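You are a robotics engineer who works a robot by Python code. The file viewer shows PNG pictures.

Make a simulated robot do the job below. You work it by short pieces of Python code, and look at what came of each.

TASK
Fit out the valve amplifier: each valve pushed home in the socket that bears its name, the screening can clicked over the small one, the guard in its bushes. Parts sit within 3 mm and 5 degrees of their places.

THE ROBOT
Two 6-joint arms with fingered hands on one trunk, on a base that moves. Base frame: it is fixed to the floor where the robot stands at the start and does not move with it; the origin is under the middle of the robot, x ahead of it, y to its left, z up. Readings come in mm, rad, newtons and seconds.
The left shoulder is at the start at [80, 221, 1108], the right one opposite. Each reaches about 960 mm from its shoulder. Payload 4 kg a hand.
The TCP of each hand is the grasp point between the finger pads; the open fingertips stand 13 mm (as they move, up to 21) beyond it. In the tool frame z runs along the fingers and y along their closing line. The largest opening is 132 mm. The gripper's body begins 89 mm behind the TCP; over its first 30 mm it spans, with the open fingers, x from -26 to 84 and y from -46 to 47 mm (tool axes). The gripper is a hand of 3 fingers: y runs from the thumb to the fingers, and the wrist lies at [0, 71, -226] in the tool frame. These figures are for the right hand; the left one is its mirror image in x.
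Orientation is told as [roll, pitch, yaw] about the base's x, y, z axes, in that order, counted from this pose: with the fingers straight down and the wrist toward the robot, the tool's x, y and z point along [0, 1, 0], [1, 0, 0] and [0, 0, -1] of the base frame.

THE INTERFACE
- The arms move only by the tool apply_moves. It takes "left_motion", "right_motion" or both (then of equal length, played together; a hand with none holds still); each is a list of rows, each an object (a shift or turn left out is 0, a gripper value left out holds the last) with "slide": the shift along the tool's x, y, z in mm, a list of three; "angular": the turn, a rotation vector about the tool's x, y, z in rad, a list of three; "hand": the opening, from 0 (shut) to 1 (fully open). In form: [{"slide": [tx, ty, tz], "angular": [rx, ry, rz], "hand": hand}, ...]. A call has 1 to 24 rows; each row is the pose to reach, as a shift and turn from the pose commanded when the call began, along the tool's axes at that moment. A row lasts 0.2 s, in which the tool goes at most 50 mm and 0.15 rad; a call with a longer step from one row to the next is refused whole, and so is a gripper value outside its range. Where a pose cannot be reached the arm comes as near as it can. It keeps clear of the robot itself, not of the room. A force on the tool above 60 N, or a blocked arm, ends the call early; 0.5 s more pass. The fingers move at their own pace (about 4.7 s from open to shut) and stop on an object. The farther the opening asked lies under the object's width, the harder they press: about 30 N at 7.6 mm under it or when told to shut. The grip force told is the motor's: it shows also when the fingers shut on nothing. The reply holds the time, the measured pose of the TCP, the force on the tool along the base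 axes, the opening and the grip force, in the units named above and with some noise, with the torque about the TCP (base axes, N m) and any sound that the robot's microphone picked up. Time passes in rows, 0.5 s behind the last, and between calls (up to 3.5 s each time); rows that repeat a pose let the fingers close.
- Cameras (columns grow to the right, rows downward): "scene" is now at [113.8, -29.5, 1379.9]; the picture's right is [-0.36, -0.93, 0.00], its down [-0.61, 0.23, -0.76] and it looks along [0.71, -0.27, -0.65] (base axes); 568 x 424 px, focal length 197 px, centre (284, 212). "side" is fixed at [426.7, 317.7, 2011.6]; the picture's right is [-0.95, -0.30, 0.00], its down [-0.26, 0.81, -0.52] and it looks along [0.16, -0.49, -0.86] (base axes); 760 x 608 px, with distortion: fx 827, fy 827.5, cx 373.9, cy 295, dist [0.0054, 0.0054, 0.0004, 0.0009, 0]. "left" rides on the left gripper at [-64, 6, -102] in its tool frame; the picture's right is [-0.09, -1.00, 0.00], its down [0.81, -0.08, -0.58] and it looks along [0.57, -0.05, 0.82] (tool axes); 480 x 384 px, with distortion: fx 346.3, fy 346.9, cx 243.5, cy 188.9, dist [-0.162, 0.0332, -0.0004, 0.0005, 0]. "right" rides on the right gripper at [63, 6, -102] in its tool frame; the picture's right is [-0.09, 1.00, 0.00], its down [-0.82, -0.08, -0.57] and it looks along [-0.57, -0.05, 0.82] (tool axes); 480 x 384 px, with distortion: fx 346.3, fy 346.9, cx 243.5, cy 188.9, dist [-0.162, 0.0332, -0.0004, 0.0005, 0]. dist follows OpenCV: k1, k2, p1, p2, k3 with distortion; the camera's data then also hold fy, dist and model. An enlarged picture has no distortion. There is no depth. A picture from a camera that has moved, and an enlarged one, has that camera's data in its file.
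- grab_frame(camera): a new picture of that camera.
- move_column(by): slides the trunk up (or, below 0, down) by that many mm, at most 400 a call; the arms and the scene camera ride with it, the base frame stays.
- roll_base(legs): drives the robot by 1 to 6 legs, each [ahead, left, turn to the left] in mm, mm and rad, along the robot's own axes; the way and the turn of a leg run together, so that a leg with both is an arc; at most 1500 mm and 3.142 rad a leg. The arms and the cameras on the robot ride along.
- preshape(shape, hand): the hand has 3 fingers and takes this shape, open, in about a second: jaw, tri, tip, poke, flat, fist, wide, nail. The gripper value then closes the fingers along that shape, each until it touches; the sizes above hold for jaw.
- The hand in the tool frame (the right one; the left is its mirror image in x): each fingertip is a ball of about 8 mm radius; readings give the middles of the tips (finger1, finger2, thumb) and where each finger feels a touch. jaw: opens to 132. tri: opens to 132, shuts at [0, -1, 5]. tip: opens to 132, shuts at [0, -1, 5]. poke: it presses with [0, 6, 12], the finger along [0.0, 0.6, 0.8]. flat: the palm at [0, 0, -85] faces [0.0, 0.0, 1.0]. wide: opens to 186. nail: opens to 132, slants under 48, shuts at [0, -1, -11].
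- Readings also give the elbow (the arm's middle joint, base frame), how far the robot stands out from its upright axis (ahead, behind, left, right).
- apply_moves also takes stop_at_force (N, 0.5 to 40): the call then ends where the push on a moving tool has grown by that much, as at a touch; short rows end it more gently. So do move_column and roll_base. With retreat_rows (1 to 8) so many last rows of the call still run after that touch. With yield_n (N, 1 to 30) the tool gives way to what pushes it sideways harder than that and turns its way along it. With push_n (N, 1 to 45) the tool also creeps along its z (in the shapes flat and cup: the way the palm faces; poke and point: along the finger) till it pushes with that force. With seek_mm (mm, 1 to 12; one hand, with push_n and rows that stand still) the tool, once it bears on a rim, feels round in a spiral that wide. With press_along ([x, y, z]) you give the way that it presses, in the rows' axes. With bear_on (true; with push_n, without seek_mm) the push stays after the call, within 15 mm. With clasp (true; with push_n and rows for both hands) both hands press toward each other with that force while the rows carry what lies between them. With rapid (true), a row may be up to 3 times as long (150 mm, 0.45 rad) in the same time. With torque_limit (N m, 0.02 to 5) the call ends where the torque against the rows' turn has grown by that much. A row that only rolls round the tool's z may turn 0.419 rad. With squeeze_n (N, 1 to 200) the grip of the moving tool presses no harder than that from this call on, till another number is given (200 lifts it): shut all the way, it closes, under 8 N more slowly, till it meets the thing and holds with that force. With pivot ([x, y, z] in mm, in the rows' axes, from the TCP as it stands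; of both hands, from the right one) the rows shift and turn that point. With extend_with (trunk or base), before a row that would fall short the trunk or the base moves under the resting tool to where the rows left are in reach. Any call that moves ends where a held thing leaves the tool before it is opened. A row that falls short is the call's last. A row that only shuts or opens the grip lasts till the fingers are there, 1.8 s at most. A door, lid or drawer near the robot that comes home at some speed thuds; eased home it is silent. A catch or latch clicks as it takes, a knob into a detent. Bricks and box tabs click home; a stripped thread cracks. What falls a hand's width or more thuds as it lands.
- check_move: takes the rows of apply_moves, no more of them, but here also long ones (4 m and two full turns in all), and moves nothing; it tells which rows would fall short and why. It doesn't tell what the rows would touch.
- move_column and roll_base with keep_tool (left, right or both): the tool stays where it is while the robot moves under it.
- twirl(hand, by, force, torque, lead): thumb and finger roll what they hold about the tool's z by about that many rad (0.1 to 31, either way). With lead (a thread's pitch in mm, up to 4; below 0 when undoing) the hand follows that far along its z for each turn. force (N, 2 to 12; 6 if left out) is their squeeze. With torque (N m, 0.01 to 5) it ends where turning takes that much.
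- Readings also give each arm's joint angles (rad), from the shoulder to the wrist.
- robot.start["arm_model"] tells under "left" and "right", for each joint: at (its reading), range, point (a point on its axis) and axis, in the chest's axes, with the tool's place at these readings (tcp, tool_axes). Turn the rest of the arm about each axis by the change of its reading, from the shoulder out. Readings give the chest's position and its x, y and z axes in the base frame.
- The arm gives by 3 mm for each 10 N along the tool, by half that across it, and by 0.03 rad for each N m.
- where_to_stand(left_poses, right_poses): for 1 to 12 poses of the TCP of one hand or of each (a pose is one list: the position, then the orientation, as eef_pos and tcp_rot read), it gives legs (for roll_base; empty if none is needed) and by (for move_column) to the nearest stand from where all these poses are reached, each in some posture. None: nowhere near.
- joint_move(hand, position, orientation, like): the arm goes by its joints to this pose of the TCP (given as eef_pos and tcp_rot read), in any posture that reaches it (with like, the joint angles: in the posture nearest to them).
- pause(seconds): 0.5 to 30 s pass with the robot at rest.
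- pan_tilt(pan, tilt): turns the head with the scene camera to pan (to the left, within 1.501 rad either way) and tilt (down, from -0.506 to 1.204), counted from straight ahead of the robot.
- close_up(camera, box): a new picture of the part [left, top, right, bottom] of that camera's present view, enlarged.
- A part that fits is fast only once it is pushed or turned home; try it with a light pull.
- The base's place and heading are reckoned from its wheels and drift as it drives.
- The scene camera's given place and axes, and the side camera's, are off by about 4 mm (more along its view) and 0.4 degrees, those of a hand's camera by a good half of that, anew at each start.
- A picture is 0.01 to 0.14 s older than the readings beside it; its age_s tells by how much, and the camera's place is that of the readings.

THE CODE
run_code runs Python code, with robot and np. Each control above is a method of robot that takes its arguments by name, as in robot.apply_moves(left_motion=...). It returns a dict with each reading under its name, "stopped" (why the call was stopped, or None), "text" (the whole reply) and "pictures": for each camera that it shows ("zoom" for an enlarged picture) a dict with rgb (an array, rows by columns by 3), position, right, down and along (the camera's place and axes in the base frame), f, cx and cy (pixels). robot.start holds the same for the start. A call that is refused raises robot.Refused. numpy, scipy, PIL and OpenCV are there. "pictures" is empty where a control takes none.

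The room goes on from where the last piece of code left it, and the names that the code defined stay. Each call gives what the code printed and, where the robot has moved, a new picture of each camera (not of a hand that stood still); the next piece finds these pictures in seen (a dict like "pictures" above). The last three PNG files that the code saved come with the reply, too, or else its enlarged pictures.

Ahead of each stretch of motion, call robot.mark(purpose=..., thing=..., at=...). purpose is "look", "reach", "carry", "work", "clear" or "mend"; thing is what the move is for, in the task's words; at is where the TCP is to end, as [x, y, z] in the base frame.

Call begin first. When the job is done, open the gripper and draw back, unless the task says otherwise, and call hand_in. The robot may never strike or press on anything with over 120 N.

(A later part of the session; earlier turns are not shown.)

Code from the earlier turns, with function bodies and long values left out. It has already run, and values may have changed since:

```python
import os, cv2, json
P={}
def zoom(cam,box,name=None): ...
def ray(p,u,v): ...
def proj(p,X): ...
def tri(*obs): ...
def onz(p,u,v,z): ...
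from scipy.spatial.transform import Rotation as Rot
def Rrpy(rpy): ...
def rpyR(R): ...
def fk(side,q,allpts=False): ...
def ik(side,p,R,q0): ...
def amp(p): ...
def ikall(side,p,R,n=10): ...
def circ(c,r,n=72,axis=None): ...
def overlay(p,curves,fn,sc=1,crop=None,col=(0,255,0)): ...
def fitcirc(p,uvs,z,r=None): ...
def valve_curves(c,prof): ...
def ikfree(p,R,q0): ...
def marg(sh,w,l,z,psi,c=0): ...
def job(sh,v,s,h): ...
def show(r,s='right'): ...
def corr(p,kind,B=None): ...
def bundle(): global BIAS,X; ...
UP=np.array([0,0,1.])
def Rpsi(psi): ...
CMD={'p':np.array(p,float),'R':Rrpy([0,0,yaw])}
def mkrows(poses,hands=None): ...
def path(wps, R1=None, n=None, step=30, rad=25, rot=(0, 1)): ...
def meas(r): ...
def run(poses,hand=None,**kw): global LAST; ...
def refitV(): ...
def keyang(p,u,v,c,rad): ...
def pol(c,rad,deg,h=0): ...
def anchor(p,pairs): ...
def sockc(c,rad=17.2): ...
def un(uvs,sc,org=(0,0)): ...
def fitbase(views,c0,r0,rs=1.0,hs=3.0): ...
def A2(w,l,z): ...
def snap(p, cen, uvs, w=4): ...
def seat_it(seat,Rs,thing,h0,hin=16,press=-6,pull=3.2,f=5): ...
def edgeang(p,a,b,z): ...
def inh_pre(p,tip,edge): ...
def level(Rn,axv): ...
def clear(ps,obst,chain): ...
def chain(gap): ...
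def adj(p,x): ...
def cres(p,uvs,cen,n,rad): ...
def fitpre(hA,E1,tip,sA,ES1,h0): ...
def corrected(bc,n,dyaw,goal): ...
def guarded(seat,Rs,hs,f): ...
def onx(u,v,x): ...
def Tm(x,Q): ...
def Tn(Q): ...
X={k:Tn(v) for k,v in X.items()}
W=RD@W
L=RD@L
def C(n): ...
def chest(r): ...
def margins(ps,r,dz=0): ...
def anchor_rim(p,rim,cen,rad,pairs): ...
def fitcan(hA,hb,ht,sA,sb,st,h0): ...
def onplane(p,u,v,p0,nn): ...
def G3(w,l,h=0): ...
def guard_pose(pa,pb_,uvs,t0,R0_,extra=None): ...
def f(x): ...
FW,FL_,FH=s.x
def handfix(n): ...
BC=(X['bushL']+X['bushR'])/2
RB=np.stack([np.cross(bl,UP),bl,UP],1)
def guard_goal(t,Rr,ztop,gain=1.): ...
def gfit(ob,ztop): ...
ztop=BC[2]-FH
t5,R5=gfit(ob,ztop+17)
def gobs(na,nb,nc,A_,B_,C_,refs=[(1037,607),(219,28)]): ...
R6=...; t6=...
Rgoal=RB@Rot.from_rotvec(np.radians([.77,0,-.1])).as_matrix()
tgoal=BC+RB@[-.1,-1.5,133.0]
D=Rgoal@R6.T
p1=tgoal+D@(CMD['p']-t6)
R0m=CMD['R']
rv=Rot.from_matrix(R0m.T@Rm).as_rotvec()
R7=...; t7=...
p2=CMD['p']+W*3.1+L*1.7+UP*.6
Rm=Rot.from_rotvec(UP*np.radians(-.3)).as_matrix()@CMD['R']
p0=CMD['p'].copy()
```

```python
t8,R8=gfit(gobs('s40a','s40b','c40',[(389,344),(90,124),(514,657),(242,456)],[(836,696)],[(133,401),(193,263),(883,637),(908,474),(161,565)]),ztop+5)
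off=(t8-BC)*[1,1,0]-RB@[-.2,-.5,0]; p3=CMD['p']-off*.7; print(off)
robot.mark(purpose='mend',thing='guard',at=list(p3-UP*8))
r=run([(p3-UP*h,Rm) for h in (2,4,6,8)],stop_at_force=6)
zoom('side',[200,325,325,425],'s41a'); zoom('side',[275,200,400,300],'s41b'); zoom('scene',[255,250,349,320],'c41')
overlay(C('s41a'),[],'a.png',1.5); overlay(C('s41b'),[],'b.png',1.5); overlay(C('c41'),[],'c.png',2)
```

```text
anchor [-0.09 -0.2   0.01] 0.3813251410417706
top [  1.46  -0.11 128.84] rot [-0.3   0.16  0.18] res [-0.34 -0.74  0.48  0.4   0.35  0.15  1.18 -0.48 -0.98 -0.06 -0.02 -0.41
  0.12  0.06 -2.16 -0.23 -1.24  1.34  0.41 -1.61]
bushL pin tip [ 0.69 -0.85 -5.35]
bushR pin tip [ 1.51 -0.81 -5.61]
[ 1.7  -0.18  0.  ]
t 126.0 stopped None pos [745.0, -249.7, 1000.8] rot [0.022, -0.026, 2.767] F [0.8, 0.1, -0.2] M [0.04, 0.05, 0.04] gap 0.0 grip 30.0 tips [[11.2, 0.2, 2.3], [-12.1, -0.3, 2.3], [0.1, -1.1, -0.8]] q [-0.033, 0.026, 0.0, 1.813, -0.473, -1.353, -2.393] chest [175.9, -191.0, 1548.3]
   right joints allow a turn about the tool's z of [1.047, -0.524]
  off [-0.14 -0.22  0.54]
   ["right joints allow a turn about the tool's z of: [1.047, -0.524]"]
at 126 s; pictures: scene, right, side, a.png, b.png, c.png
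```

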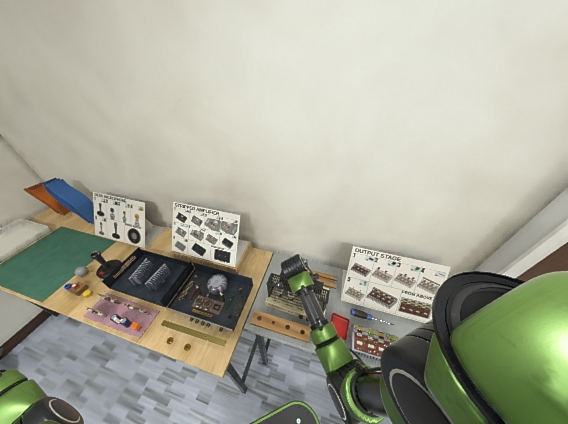

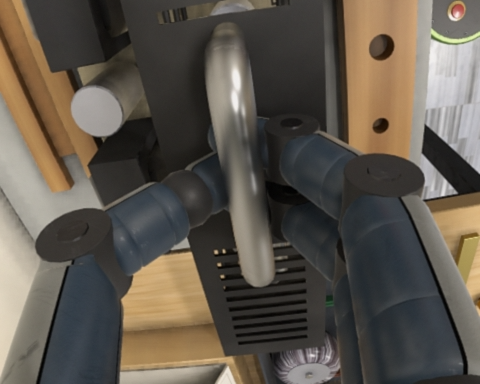

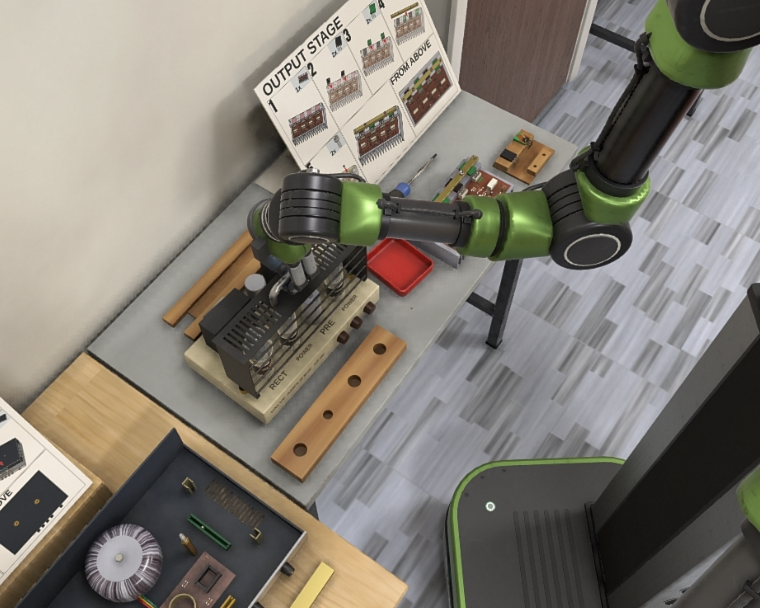

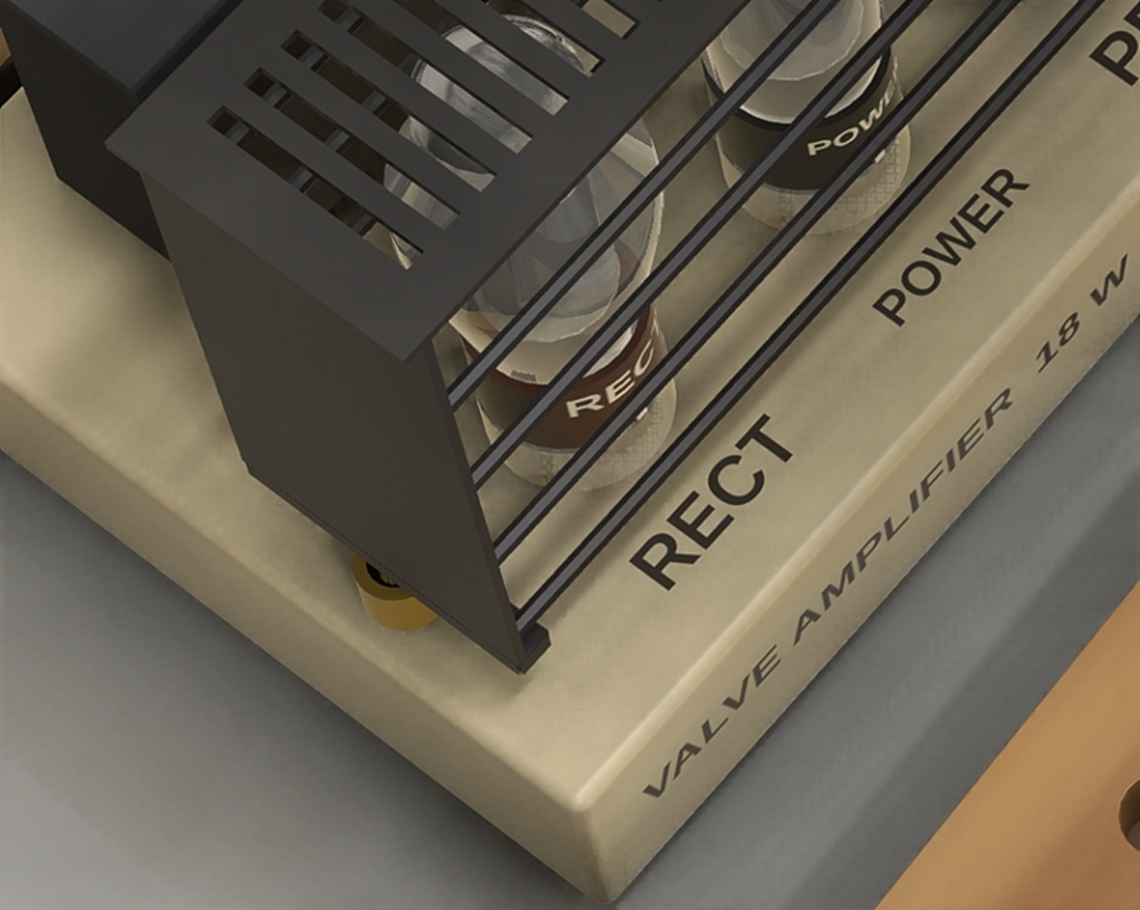

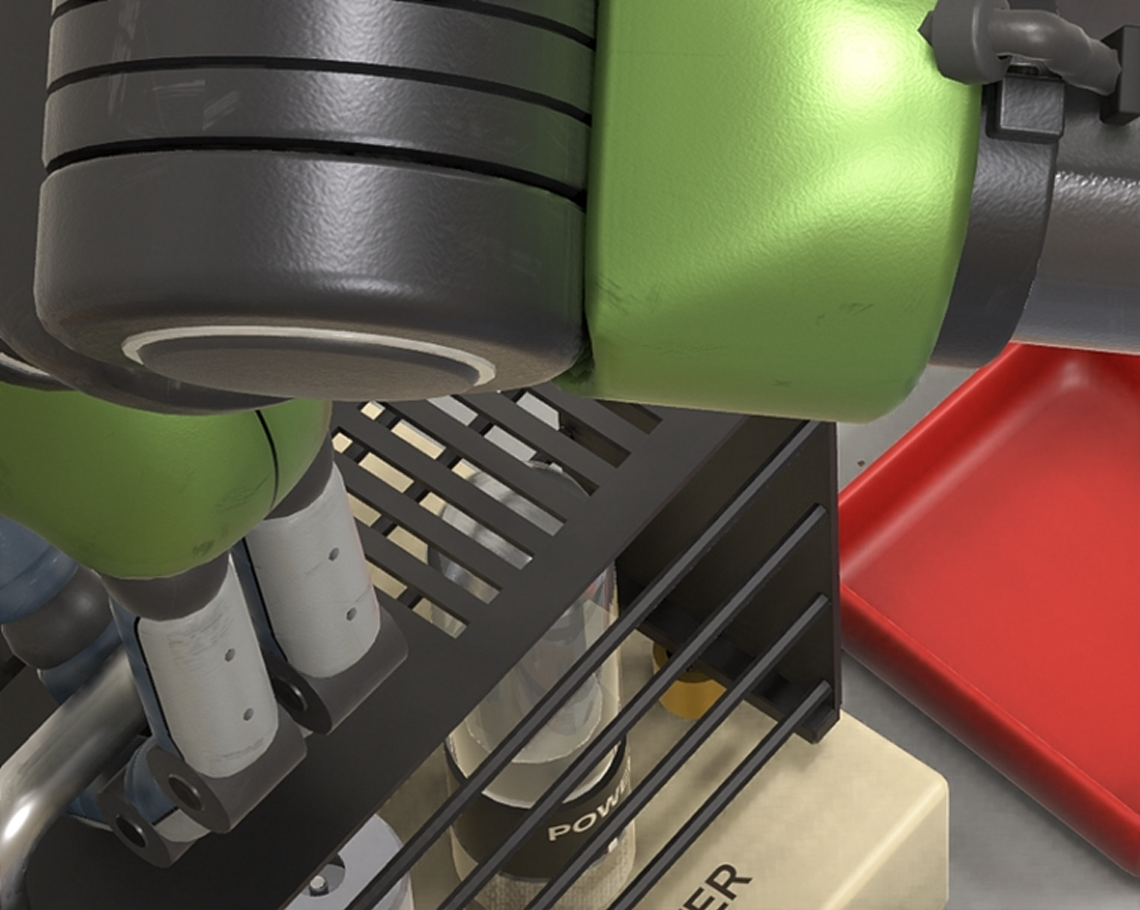

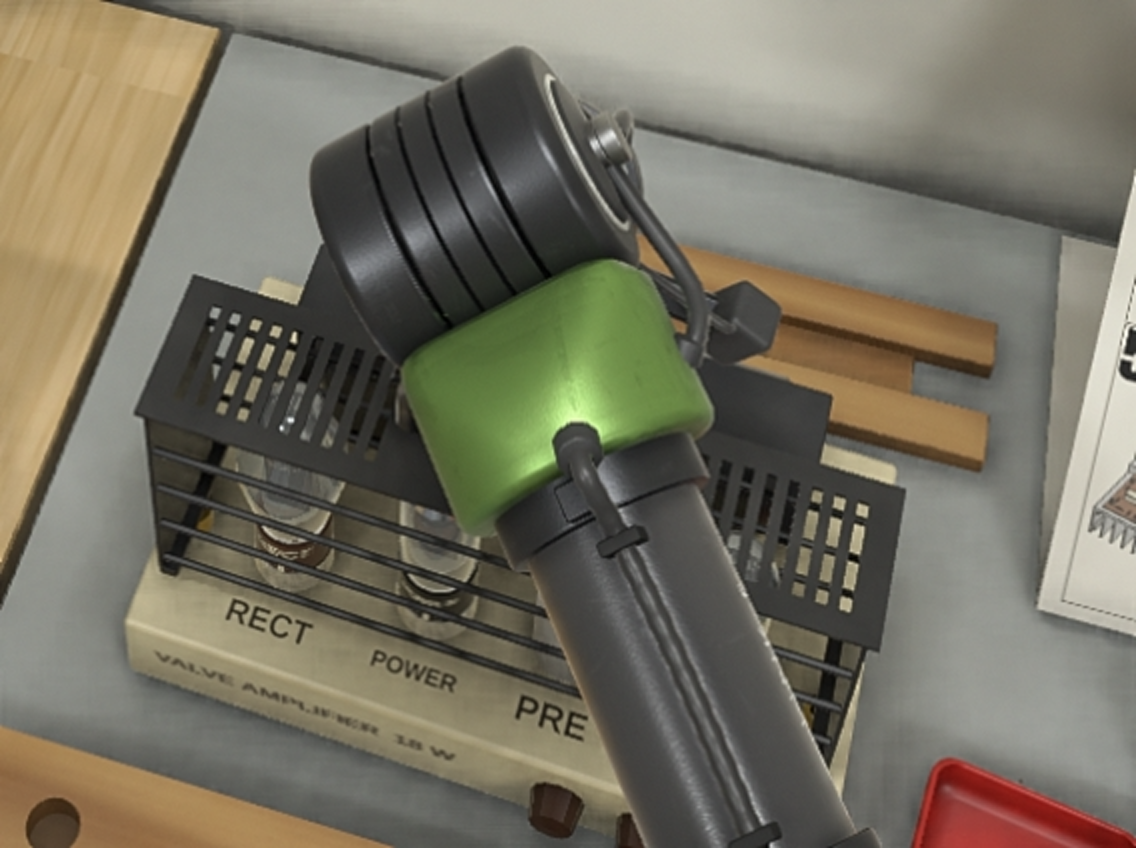

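```python
t9,R9=gfit(gobs('s41a','s41b','c41',[(404,362),(105,143),(521,674),(250,473)],[(841,717)],[(134,412),(194,275),(880,652),(906,490),(160,574)]),ztop)
base_=CMD['p'].copy()
robot.mark(purpose='work',thing='guard',at=list(base_-UP*7))
r=guarded(base_,Rm,[-2,-4,-5.5,-7,-8.5,-10,-11.5,-13,-14.5],14)
zoom('side',[200,325,325,425],'s42a'); zoom('side',[275,200,400,300],'s42b'); zoom('scene',[255,250,349,320],'c42')
overlay(C('s42a'),[],'a.png',1.5); overlay(C('s42b'),[],'b.png',1.5); overlay(C('c42'),[],'c.png',2)
```

```text
anchor [ 0.   -0.18  0.04] 0.308855725560079
top [ -0.17  -0.66 122.97] rot [-0.05 -0.17  0.14] res [-0.45  0.09  0.8   0.03  0.86 -0.12  1.47 -1.19 -1.05  1.2  -0.2  -0.29
 -0.13 -0.62 -1.79 -0.99 -1.24 -0.17  0.87 -2.13]
bushL pin tip [ -0.09  -0.79 -10.63]
bushR pin tip [  0.54  -0.75 -12.06]
t 128.0 stopped stopped in row 7 (right hand): the force on the tool changed by as much as was asked; the commanded pose now lies on the row's line, as far along as the tool got pos [746.7, -250.0, 999.4] rot [0.016, -0.018, 2.769] F [-0.1, 0.3, 2.1] M [0.01, -0.02, -0.01] gap 0.0 grip 30.0 tips [[12.0, -1.3, 1.7], [-12.6, -0.7, 0.4], [0.1, -1.1, -0.8]] q [-0.033, 0.023, 0.0, 1.813, -0.475, -1.34, -2.386] chest [176.5, -191.0, 1548.1]
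   right joints allow a turn about the tool's z of [1.047, -0.524]
   stopped in row 7 (right hand) the force on the tool changed by as much as was asked; the commanded pose now lies on the row's line, as far along as the tool got
  off [ 1.56 -0.52 13.64]
   ["right joints allow a turn about the tool's z of: [1.047, -0.524]", "stopped in row 7 (right hand): the force on the tool changed by as much as was asked; the commanded pose now lies on the row's line, as far along as the tool got"]
height [ 1.56 -0.52 -0.86]
at 128 s; pictures: scene, side, a.png, b.png, c.png
```

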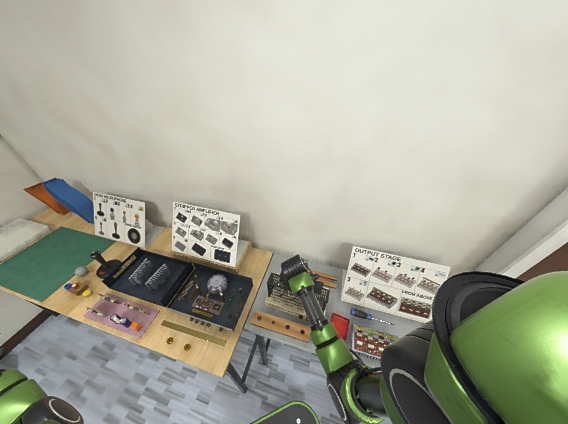

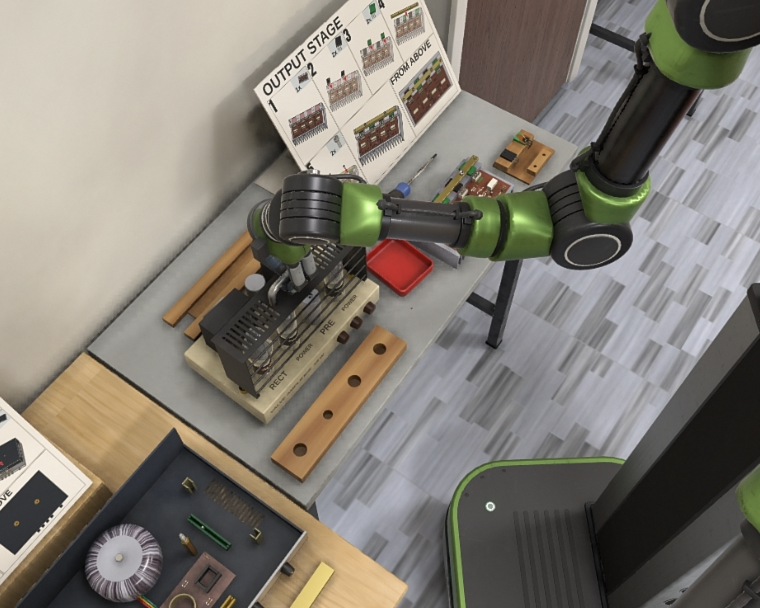

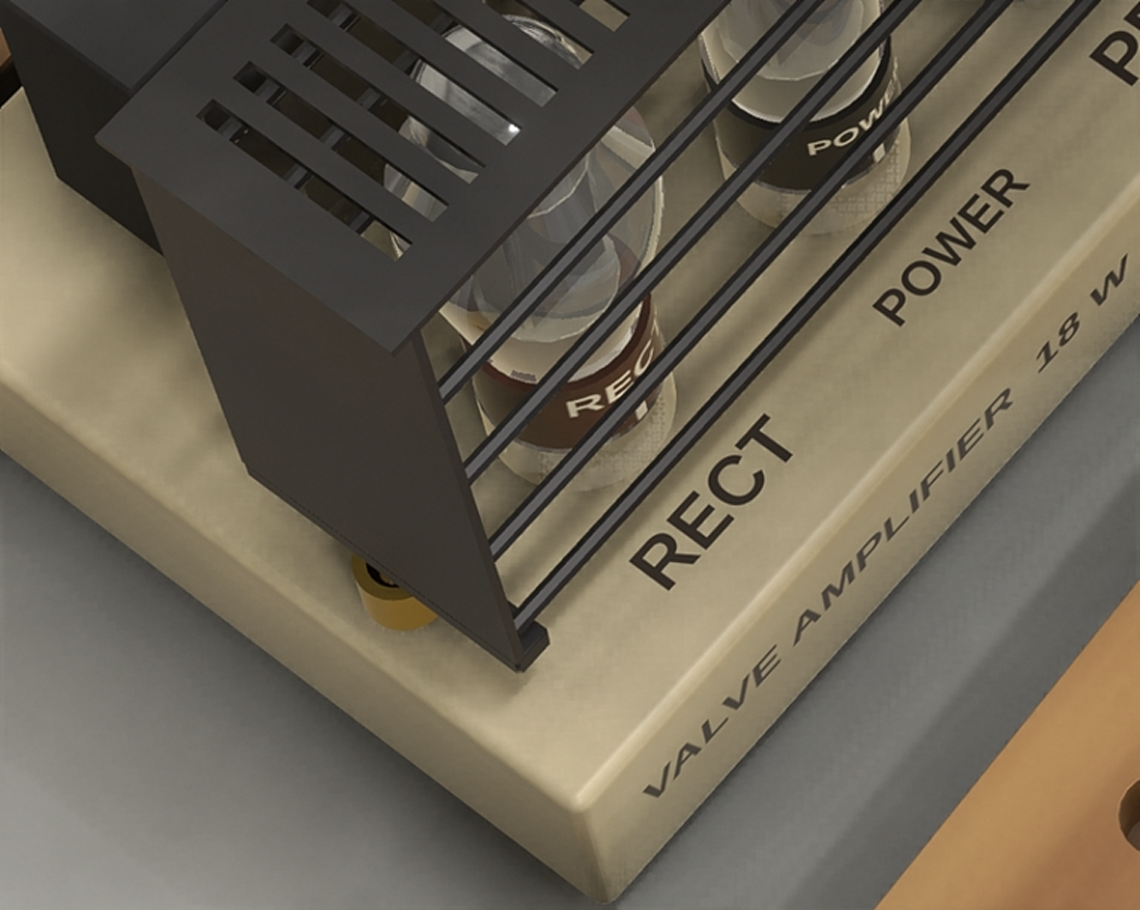

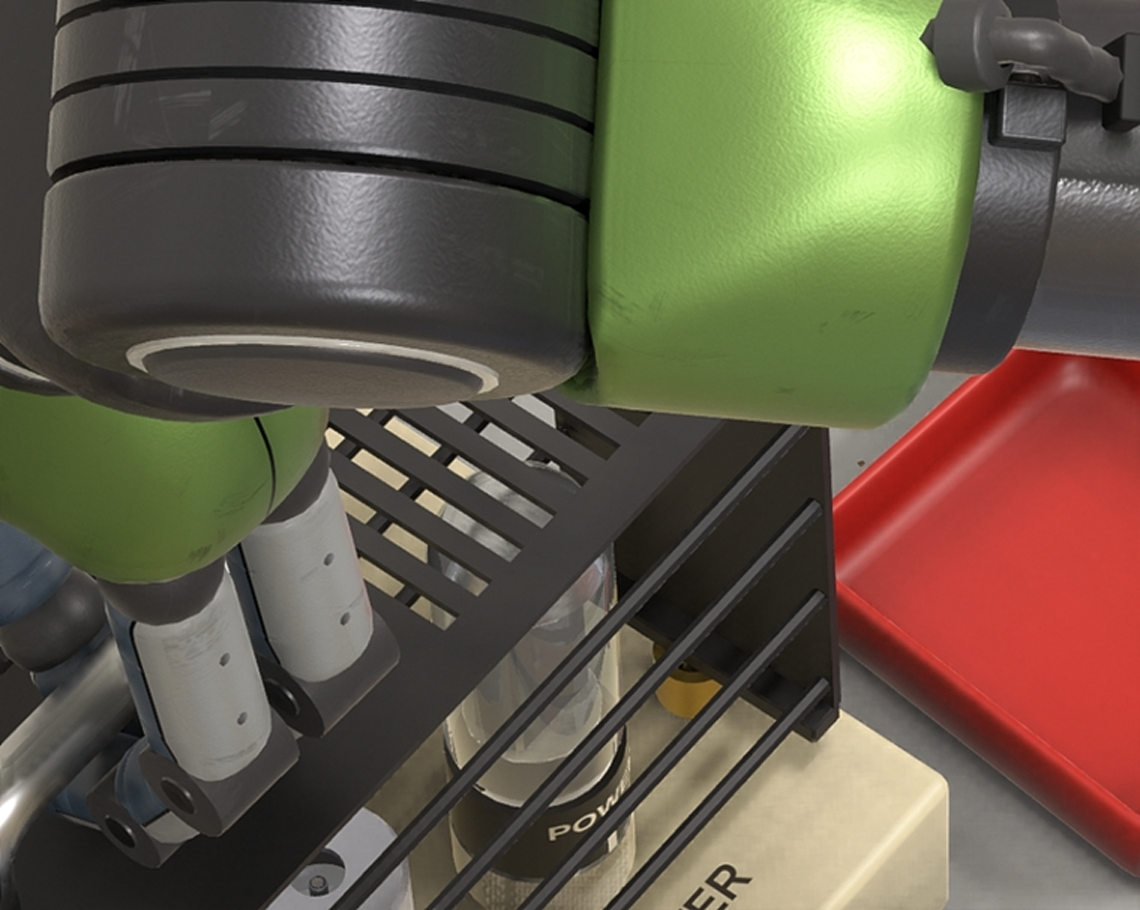

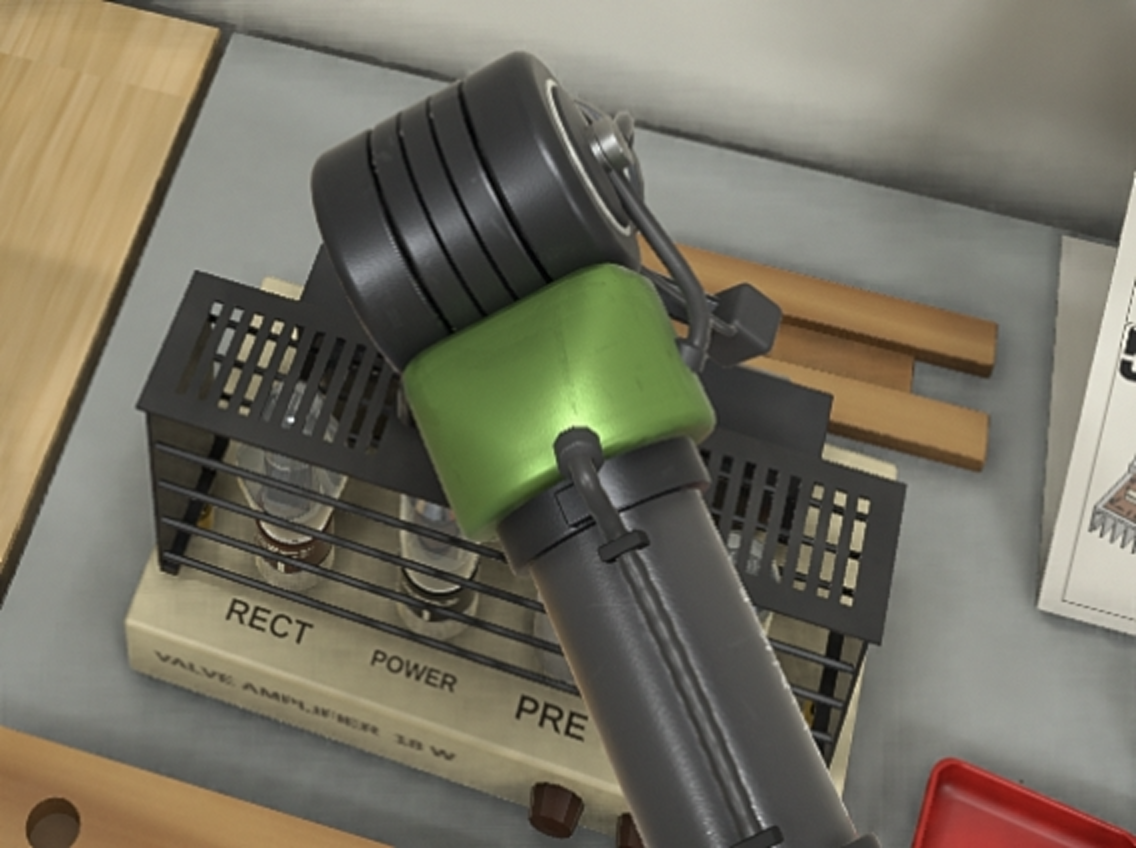

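```python
zoom('side',[225,372,275,412],'s43a'); zoom('side',[330,252,380,292],'s43b'); print(P['s43a']['f'])
t10,R10=gfit(gobs('s42a','s42b','c42',[(391,354),(94,136),(519,671),(250,473)],[(841,715)],[(135,407),(195,270),(881,646),(907,484),(160,573)]),ztop)
overlay(C('s43a'),[],'a.png',1.5); overlay(C('s43b'),[],'b.png',1.5)
```

```text
12558.4
anchor [-0.11 -0.22  0.02] 0.43094132636520044
top [  1.89  -0.44 123.36] rot [-0.14  0.76  0.05] res [-0.32 -0.53  0.79  0.65  0.91  0.34  0.99 -1.29 -0.9   0.72 -0.01 -0.81
  0.15 -0.21 -1.88 -1.05 -1.44  0.65  0.79 -2.18]
bushL pin tip [ -0.01  -0.79 -10.44]
bushR pin tip [  0.24  -0.75 -11.46]
at 128 s; pictures: a.png, b.png
```

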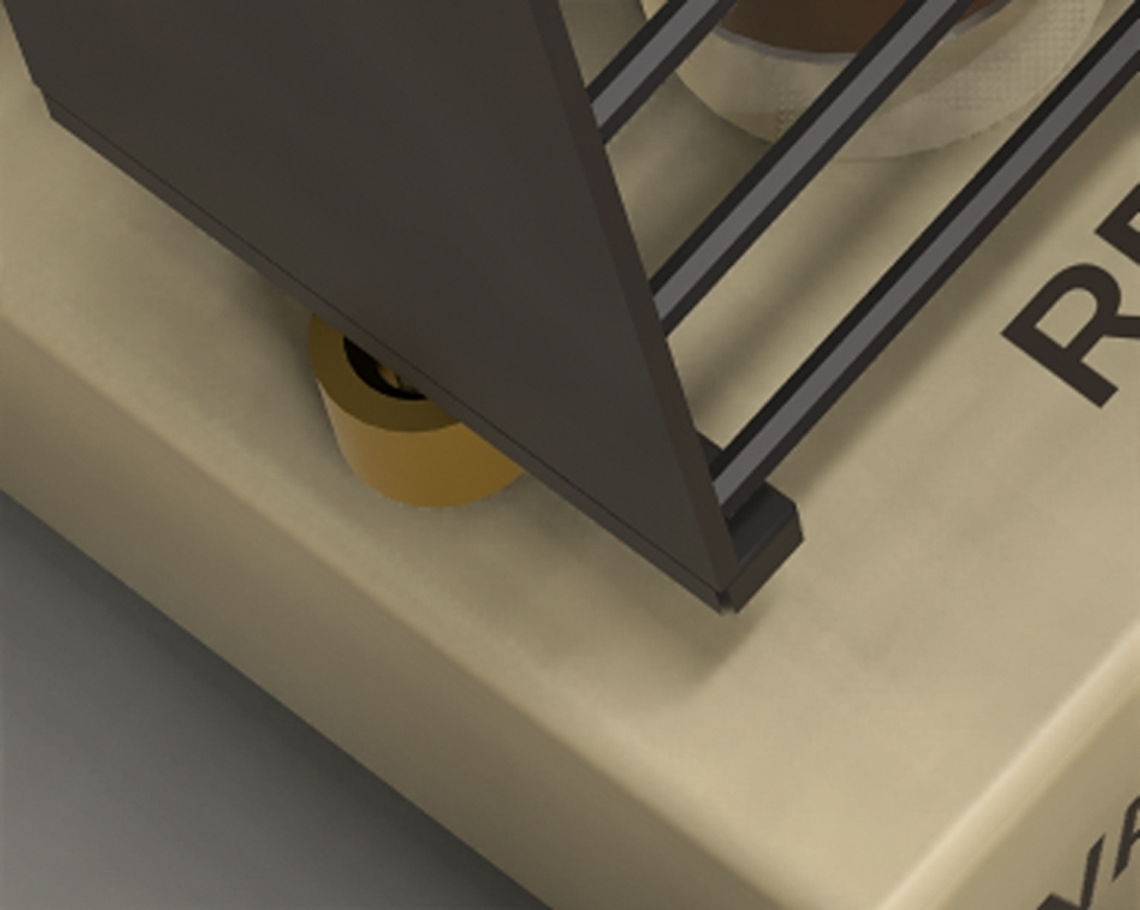

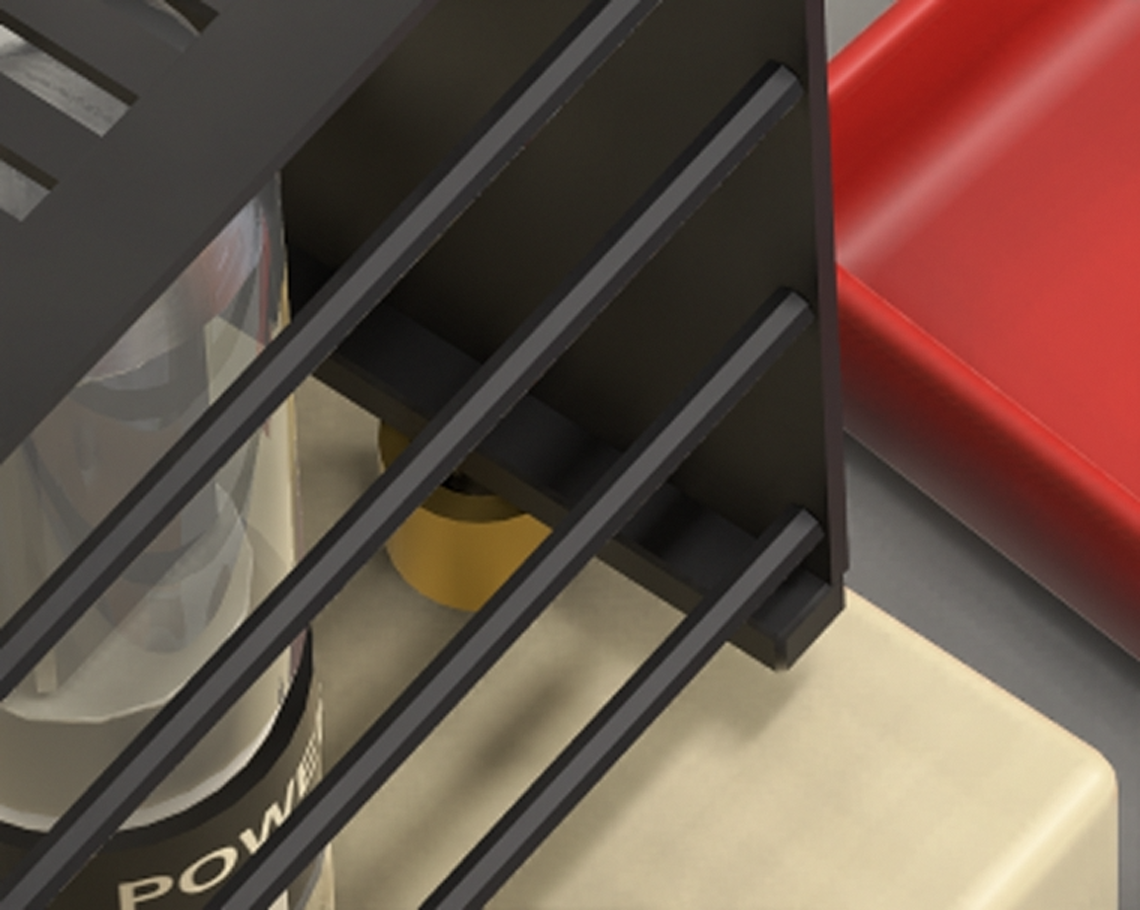

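```python
for g_ in (0,1,2,3,4,6):
    a_=[RB.T@(onz(C('s43a'),u,v,X['bushL'][2]+g_+dz)-X['bushL']) for (u,v),dz in zip(un([(50,118),(728,620),(806,538)],1.5),(-.4,.4,.4))]
    b_=[RB.T@(onz(C('s43b'),u,v,X['bushR'][2]+g_+dz)-X['bushR']) for (u,v),dz in zip(un([(380,418),(784,674),(848,604)],1.5),(0,.4,.4))]
    print(g_,'L',np.array(a_)[:,:2].ravel(),'mid w',round((a_[0][0]+a_[1][0])/2,2),'mid l',round((a_[1][1]+a_[2][1])/2,2),'| R',np.array(b_)[:,:2].ravel(),'mid l',round((b_[1][1]+b_[2][1])/2,2))
print('bush hole r',fitcirc(C('s_sockL'),[(96,485),(139,484),(118,464),(117,504)],X['bushL'][2])[1],'outer',fitcirc(C('s_sockL'),[(87,485),(149,483),(119,456),(117,512)],X['bushL'][2])[1])
# pin length from earlier views
for nm,t_,R_,uv,sg in [('s34a',t5,R5,un([(369,549)],1.5)[0],1),('s34b',t5,R5,un([(685,637)],1.5)[0],-1),('s38b',t7,R7,un([(388,255)],5,(400,380))[0],-1),('s37a',t6,R6,un([(515,445)],7,(205,330))[0],1)]:
    hs=np.arange(5,20,.25); e=[np.linalg.norm(proj(C(nm),t_+R_@[0,sg*131.55,FH-h])[0]-uv) for h in hs]; print(nm,hs[np.argmin(e)],round(min(e),1))
```

```text
0 L [ 30.81   3.59 -30.46   3.34 -30.59  -4.25] mid w 0.18 mid l -0.46 | R [  6.88   3.24 -30.21   2.87 -30.18  -4.66] mid l -0.89
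1 L [ 30.36   3.85 -30.86   3.6  -30.99  -3.99] mid w -0.25 mid l -0.19 | R [  6.45   3.73 -30.61   3.36 -30.58  -4.17] mid l -0.4
2 L [ 29.9    4.11 -31.26   3.86 -31.39  -3.72] mid w -0.68 mid l 0.07 | R [  6.01   4.22 -31.01   3.85 -30.99  -3.67] mid l 0.09
3 L [ 29.45   4.37 -31.66   4.12 -31.79  -3.46] mid w -1.11 mid l 0.33 | R [  5.57   4.71 -31.42   4.34 -31.39  -3.17] mid l 0.58
4 L [ 28.99   4.63 -32.07   4.38 -32.2   -3.19] mid w -1.54 mid l 0.59 | R [  5.14   5.2  -31.82   4.83 -31.79  -2.68] mid l 1.08
6 L [ 28.08   5.14 -32.87   4.89 -33.    -2.66] mid w -2.4 mid l 1.12 | R [  4.27   6.18 -32.63   5.81 -32.6   -1.69] mid l 2.06
bush hole r 5.240325992851606 outer 7.439498558765638
s34a 11.0 6.2
s34b 9.5 0.3
s38b 9.25 2.1
s37a 11.25 4.3
at 128 s; pictures: none, as the robot has not moved
```

```python
CMD['p']=base_-UP*2.3; CMD['R']=Rm; b2=CMD['p'].copy()
robot.mark(purpose='work',thing='guard',at=list(base_-UP*1.5))
ps=[(b2-UP*d_-W*(min(1.8,.6*d_+.3)+.04*d_),Rm) for d_ in (1,3,6,9,12,15,18,21,23)]
r=run(ps,stop_at_force=38)
zoom('side',[200,325,325,425],'s44a'); zoom('side',[275,200,400,300],'s44b'); zoom('scene',[255,250,349,320],'c44'); zoom('side',[225,372,275,412],'s45a'); zoom('side',[330,252,380,292],'s45b')
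overlay(C('s44a'),[],'a.png',1.5); overlay(C('s45a'),[],'b.png',1.5); overlay(C('s45b'),[],'c.png',1.5)
```

```text
t 130.3 stopped stopped in row 9 (right hand): the force on the tool changed by as much as was asked; the commanded pose now lies on the row's line, as far along as the tool got pos [748.0, -249.3, 995.4] rot [0.011, -0.008, 2.766] F [-0.8, -0.3, 5.2] M [-0.01, 0.04, -0.01] gap 0.0 grip 29.7 tips [[11.5, -2.8, 0.5], [-11.8, -3.0, 0.5], [-0.6, 1.5, -1.9]] q [-0.035, 0.019, 0.0, 1.812, -0.48, -1.33, -2.377] chest [177.8, -192.0, 1547.2]
   right joints allow a turn about the tool's z of [1.047, -0.524]
   stopped in row 9 (right hand) the force on the tool changed by as much as was asked; the commanded pose now lies on the row's line, as far along as the tool got
  off [ 5.43 -0.71 20.44]
   ["right joints allow a turn about the tool's z of: [1.047, -0.524]", "stopped in row 9 (right hand): the force on the tool changed by as much as was asked; the commanded pose now lies on the row's line, as far along as the tool got"]
at 130 s; pictures: scene, side, a.png, b.png, c.png
```

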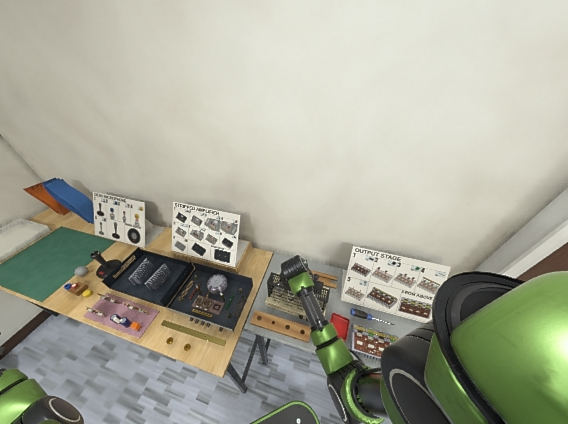

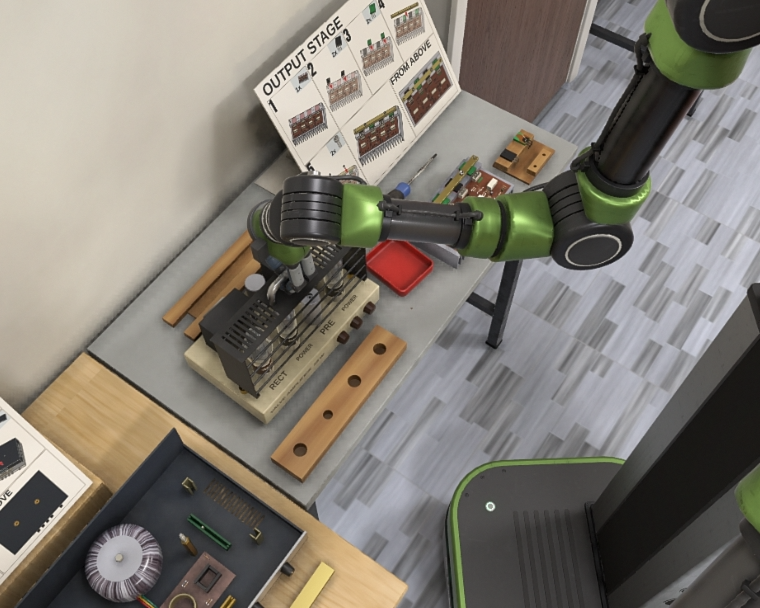

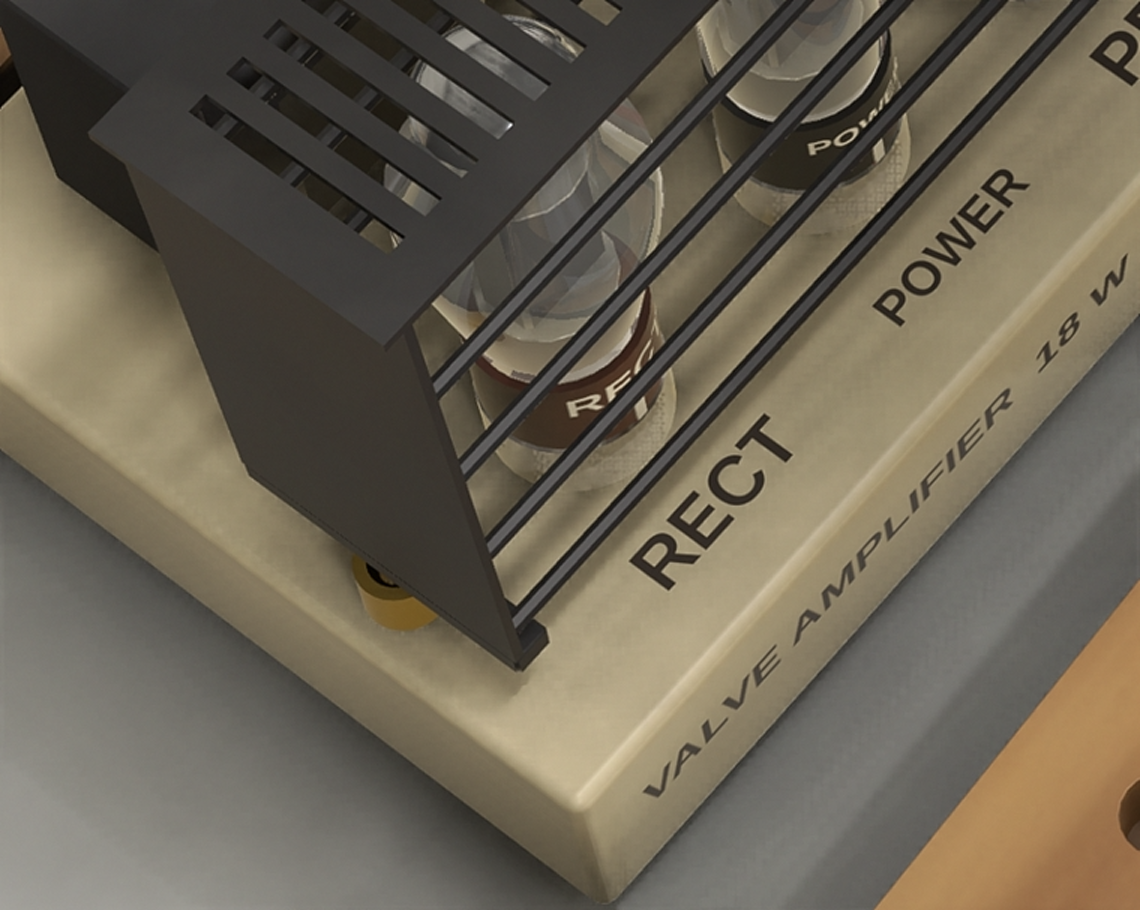

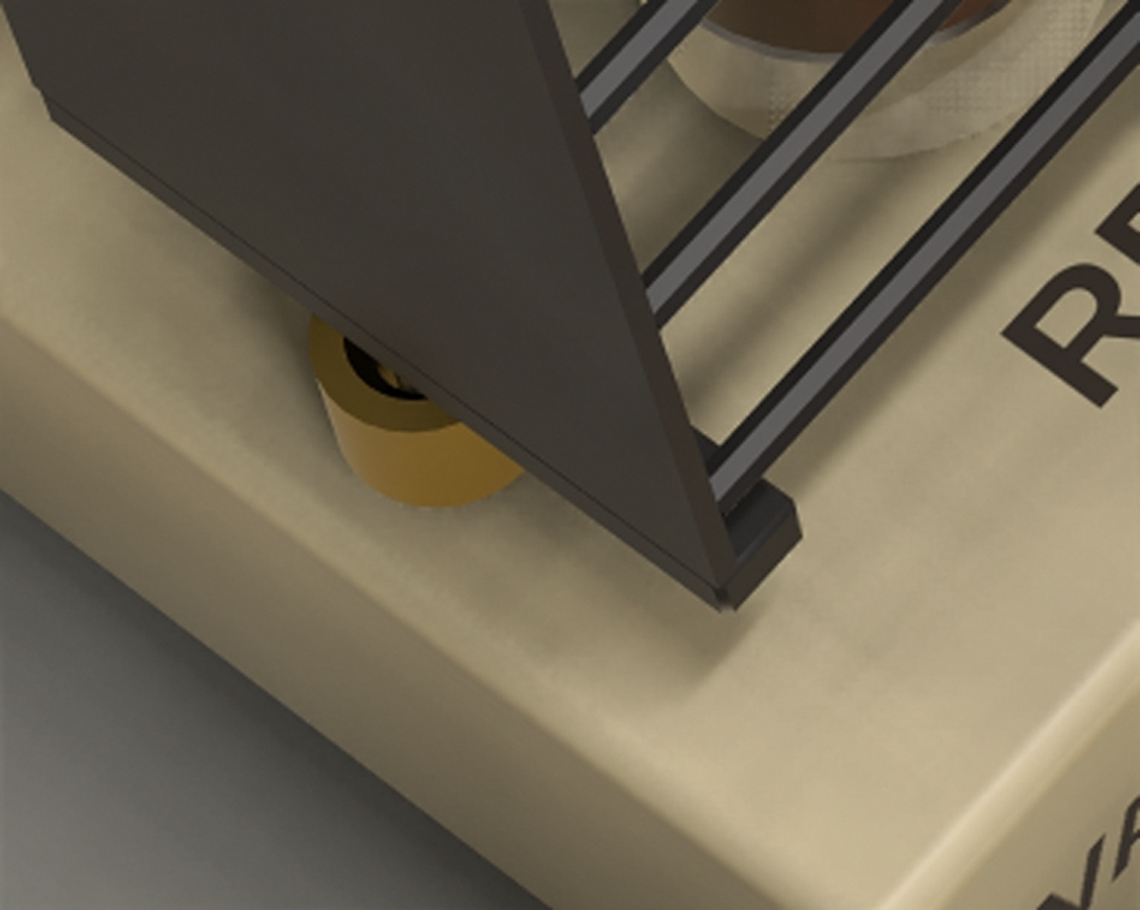

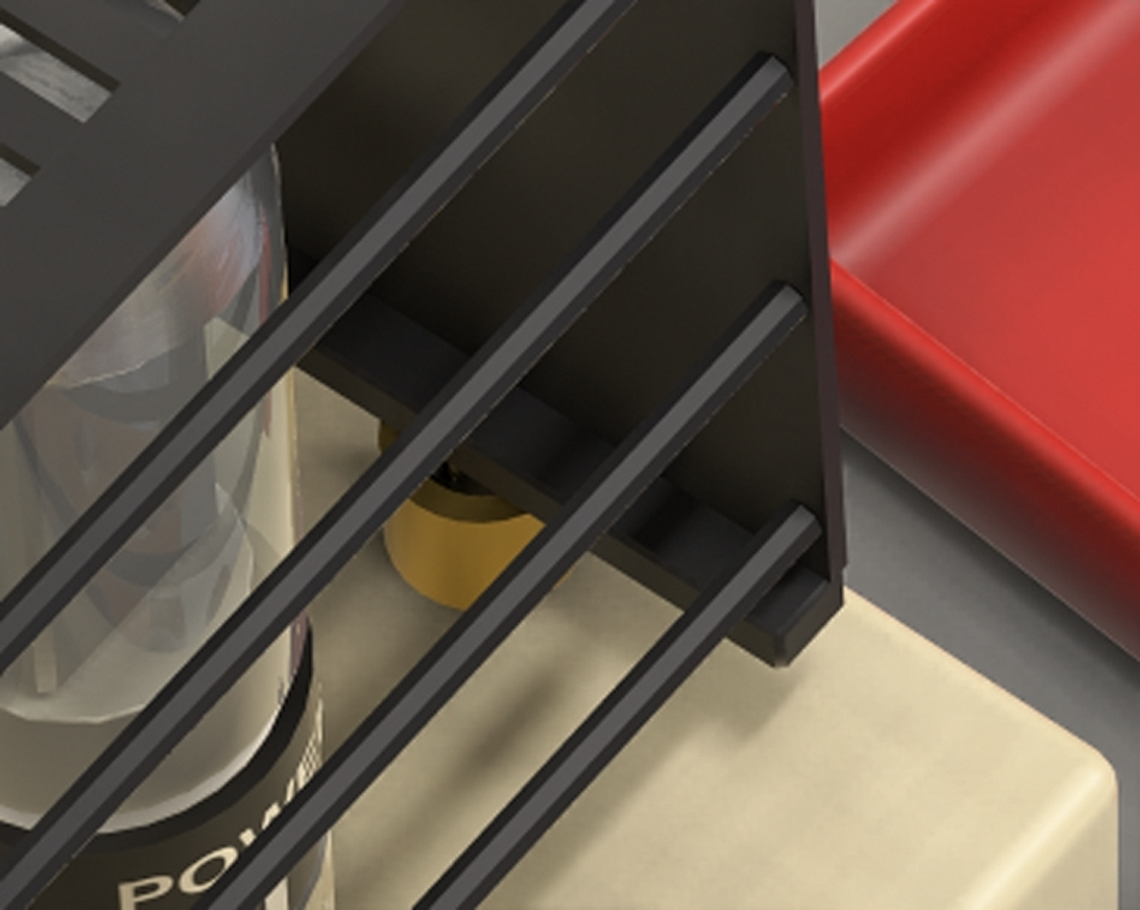

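```python
robot.mark(purpose='clear',thing='guard',at=list(base_+UP*70))
CMD['R']=Rm; b3=CMD['p'].copy()
r=run([(b3+UP*h,Rm) for h in (3,6)])
zoom('side',[200,325,325,425],'s46a'); overlay(C('s46a'),[],'a.png',1.5)
```

```text
t 131.3 stopped None pos [745.9, -249.7, 1000.5] rot [0.011, -0.008, 2.767] F [0.6, 0.2, -2.7] M [0.04, 0.0, 0.03] gap 0.0 grip 30.5 tips [[12.4, -2.5, 1.6], [-11.6, -1.7, 0.5], [-0.2, 0.1, -1.4]] q [-0.033, 0.019, 0.0, 1.82, -0.478, -1.337, -2.382] chest [175.6, -190.6, 1547.1]
   right joints allow a turn about the tool's z of [1.047, -0.524]
  off [-2.1 -0.4 -0.9]
   ["right joints allow a turn about the tool's z of: [1.047, -0.524]"]
at 131 s; pictures: scene, right, side, a.png
```

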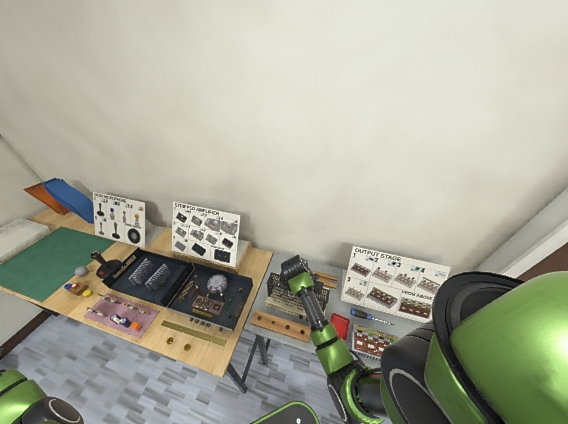

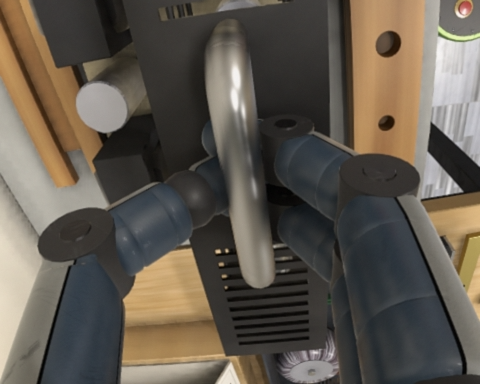

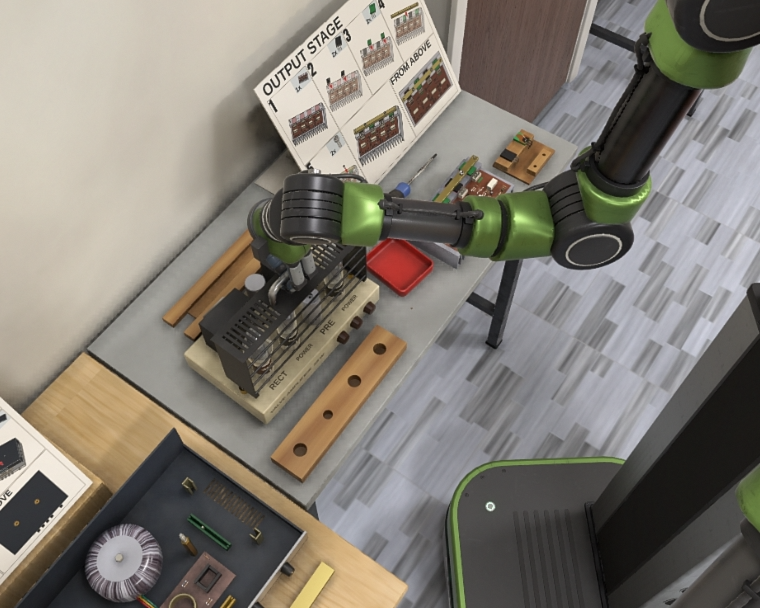

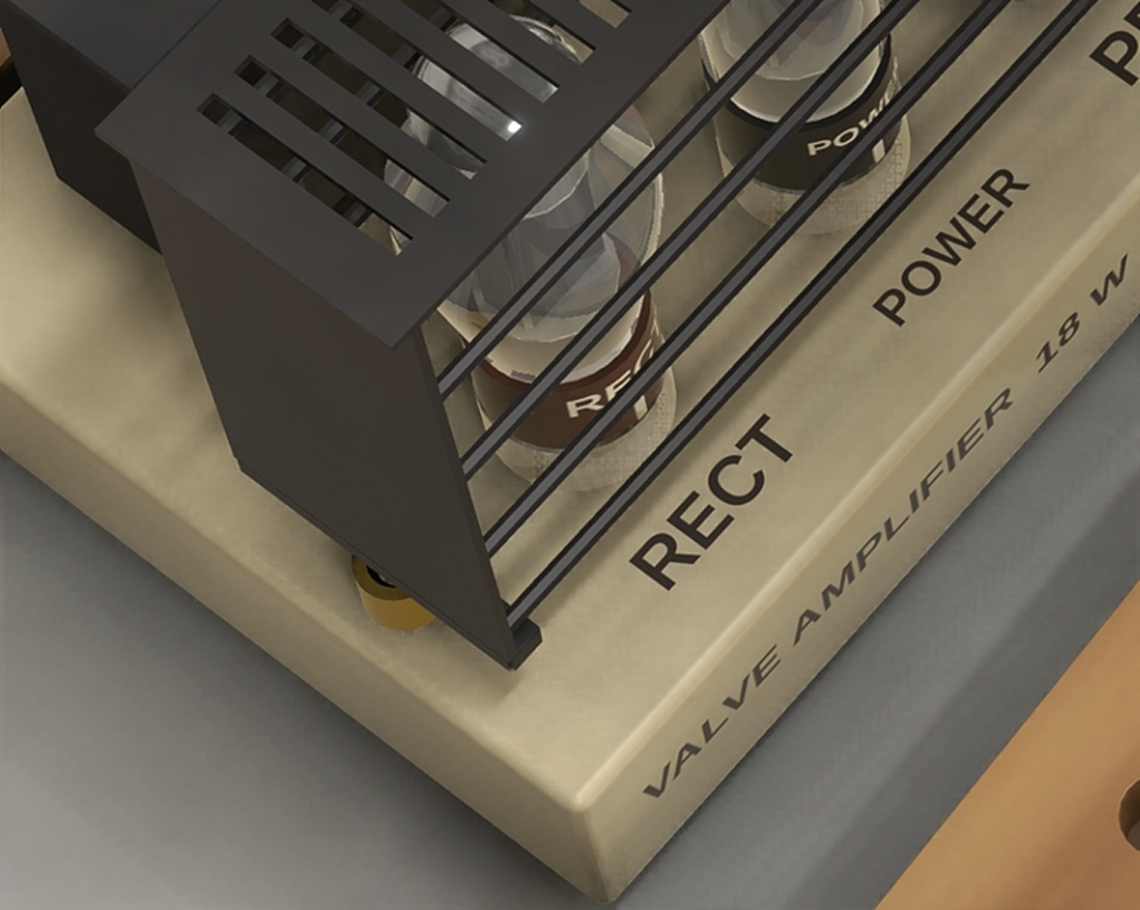

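```python
b4=CMD['p']-W*1.2
r=run([(b4+UP*h,Rm) for h in (0,.3,1,2,3.2,4.5,5.5,6.5,8,10)],hand=40/132)
zoom('side',[200,325,325,425],'s47a'); zoom('side',[275,200,400,300],'s47b')
overlay(C('s47a'),[],'a.png',1.5); overlay(C('s47b'),[],'b.png',1.5)
```

```text
t 133.7 stopped None pos [745.8, -249.6, 1010.7] rot [0.011, -0.008, 2.767] F [-0.3, 1.1, -0.1] M [-0.01, 0.0, -0.01] gap 41.2 grip 0.1 tips [[11.8, 27.9, 5.5], [-12.3, 29.7, 5.0], [0.5, -28.6, 4.2]] q [-0.035, 0.023, 0.0, 1.847, -0.476, -1.363, -2.396] chest [175.4, -190.5, 1547.1]
   right joints allow a turn about the tool's z of [1.047, -0.524]
  off [-1.07 -0.69 -0.7 ]
   ["right joints allow a turn about the tool's z of: [1.047, -0.524]"]
at 134 s; pictures: scene, right, side, a.png, b.png
```

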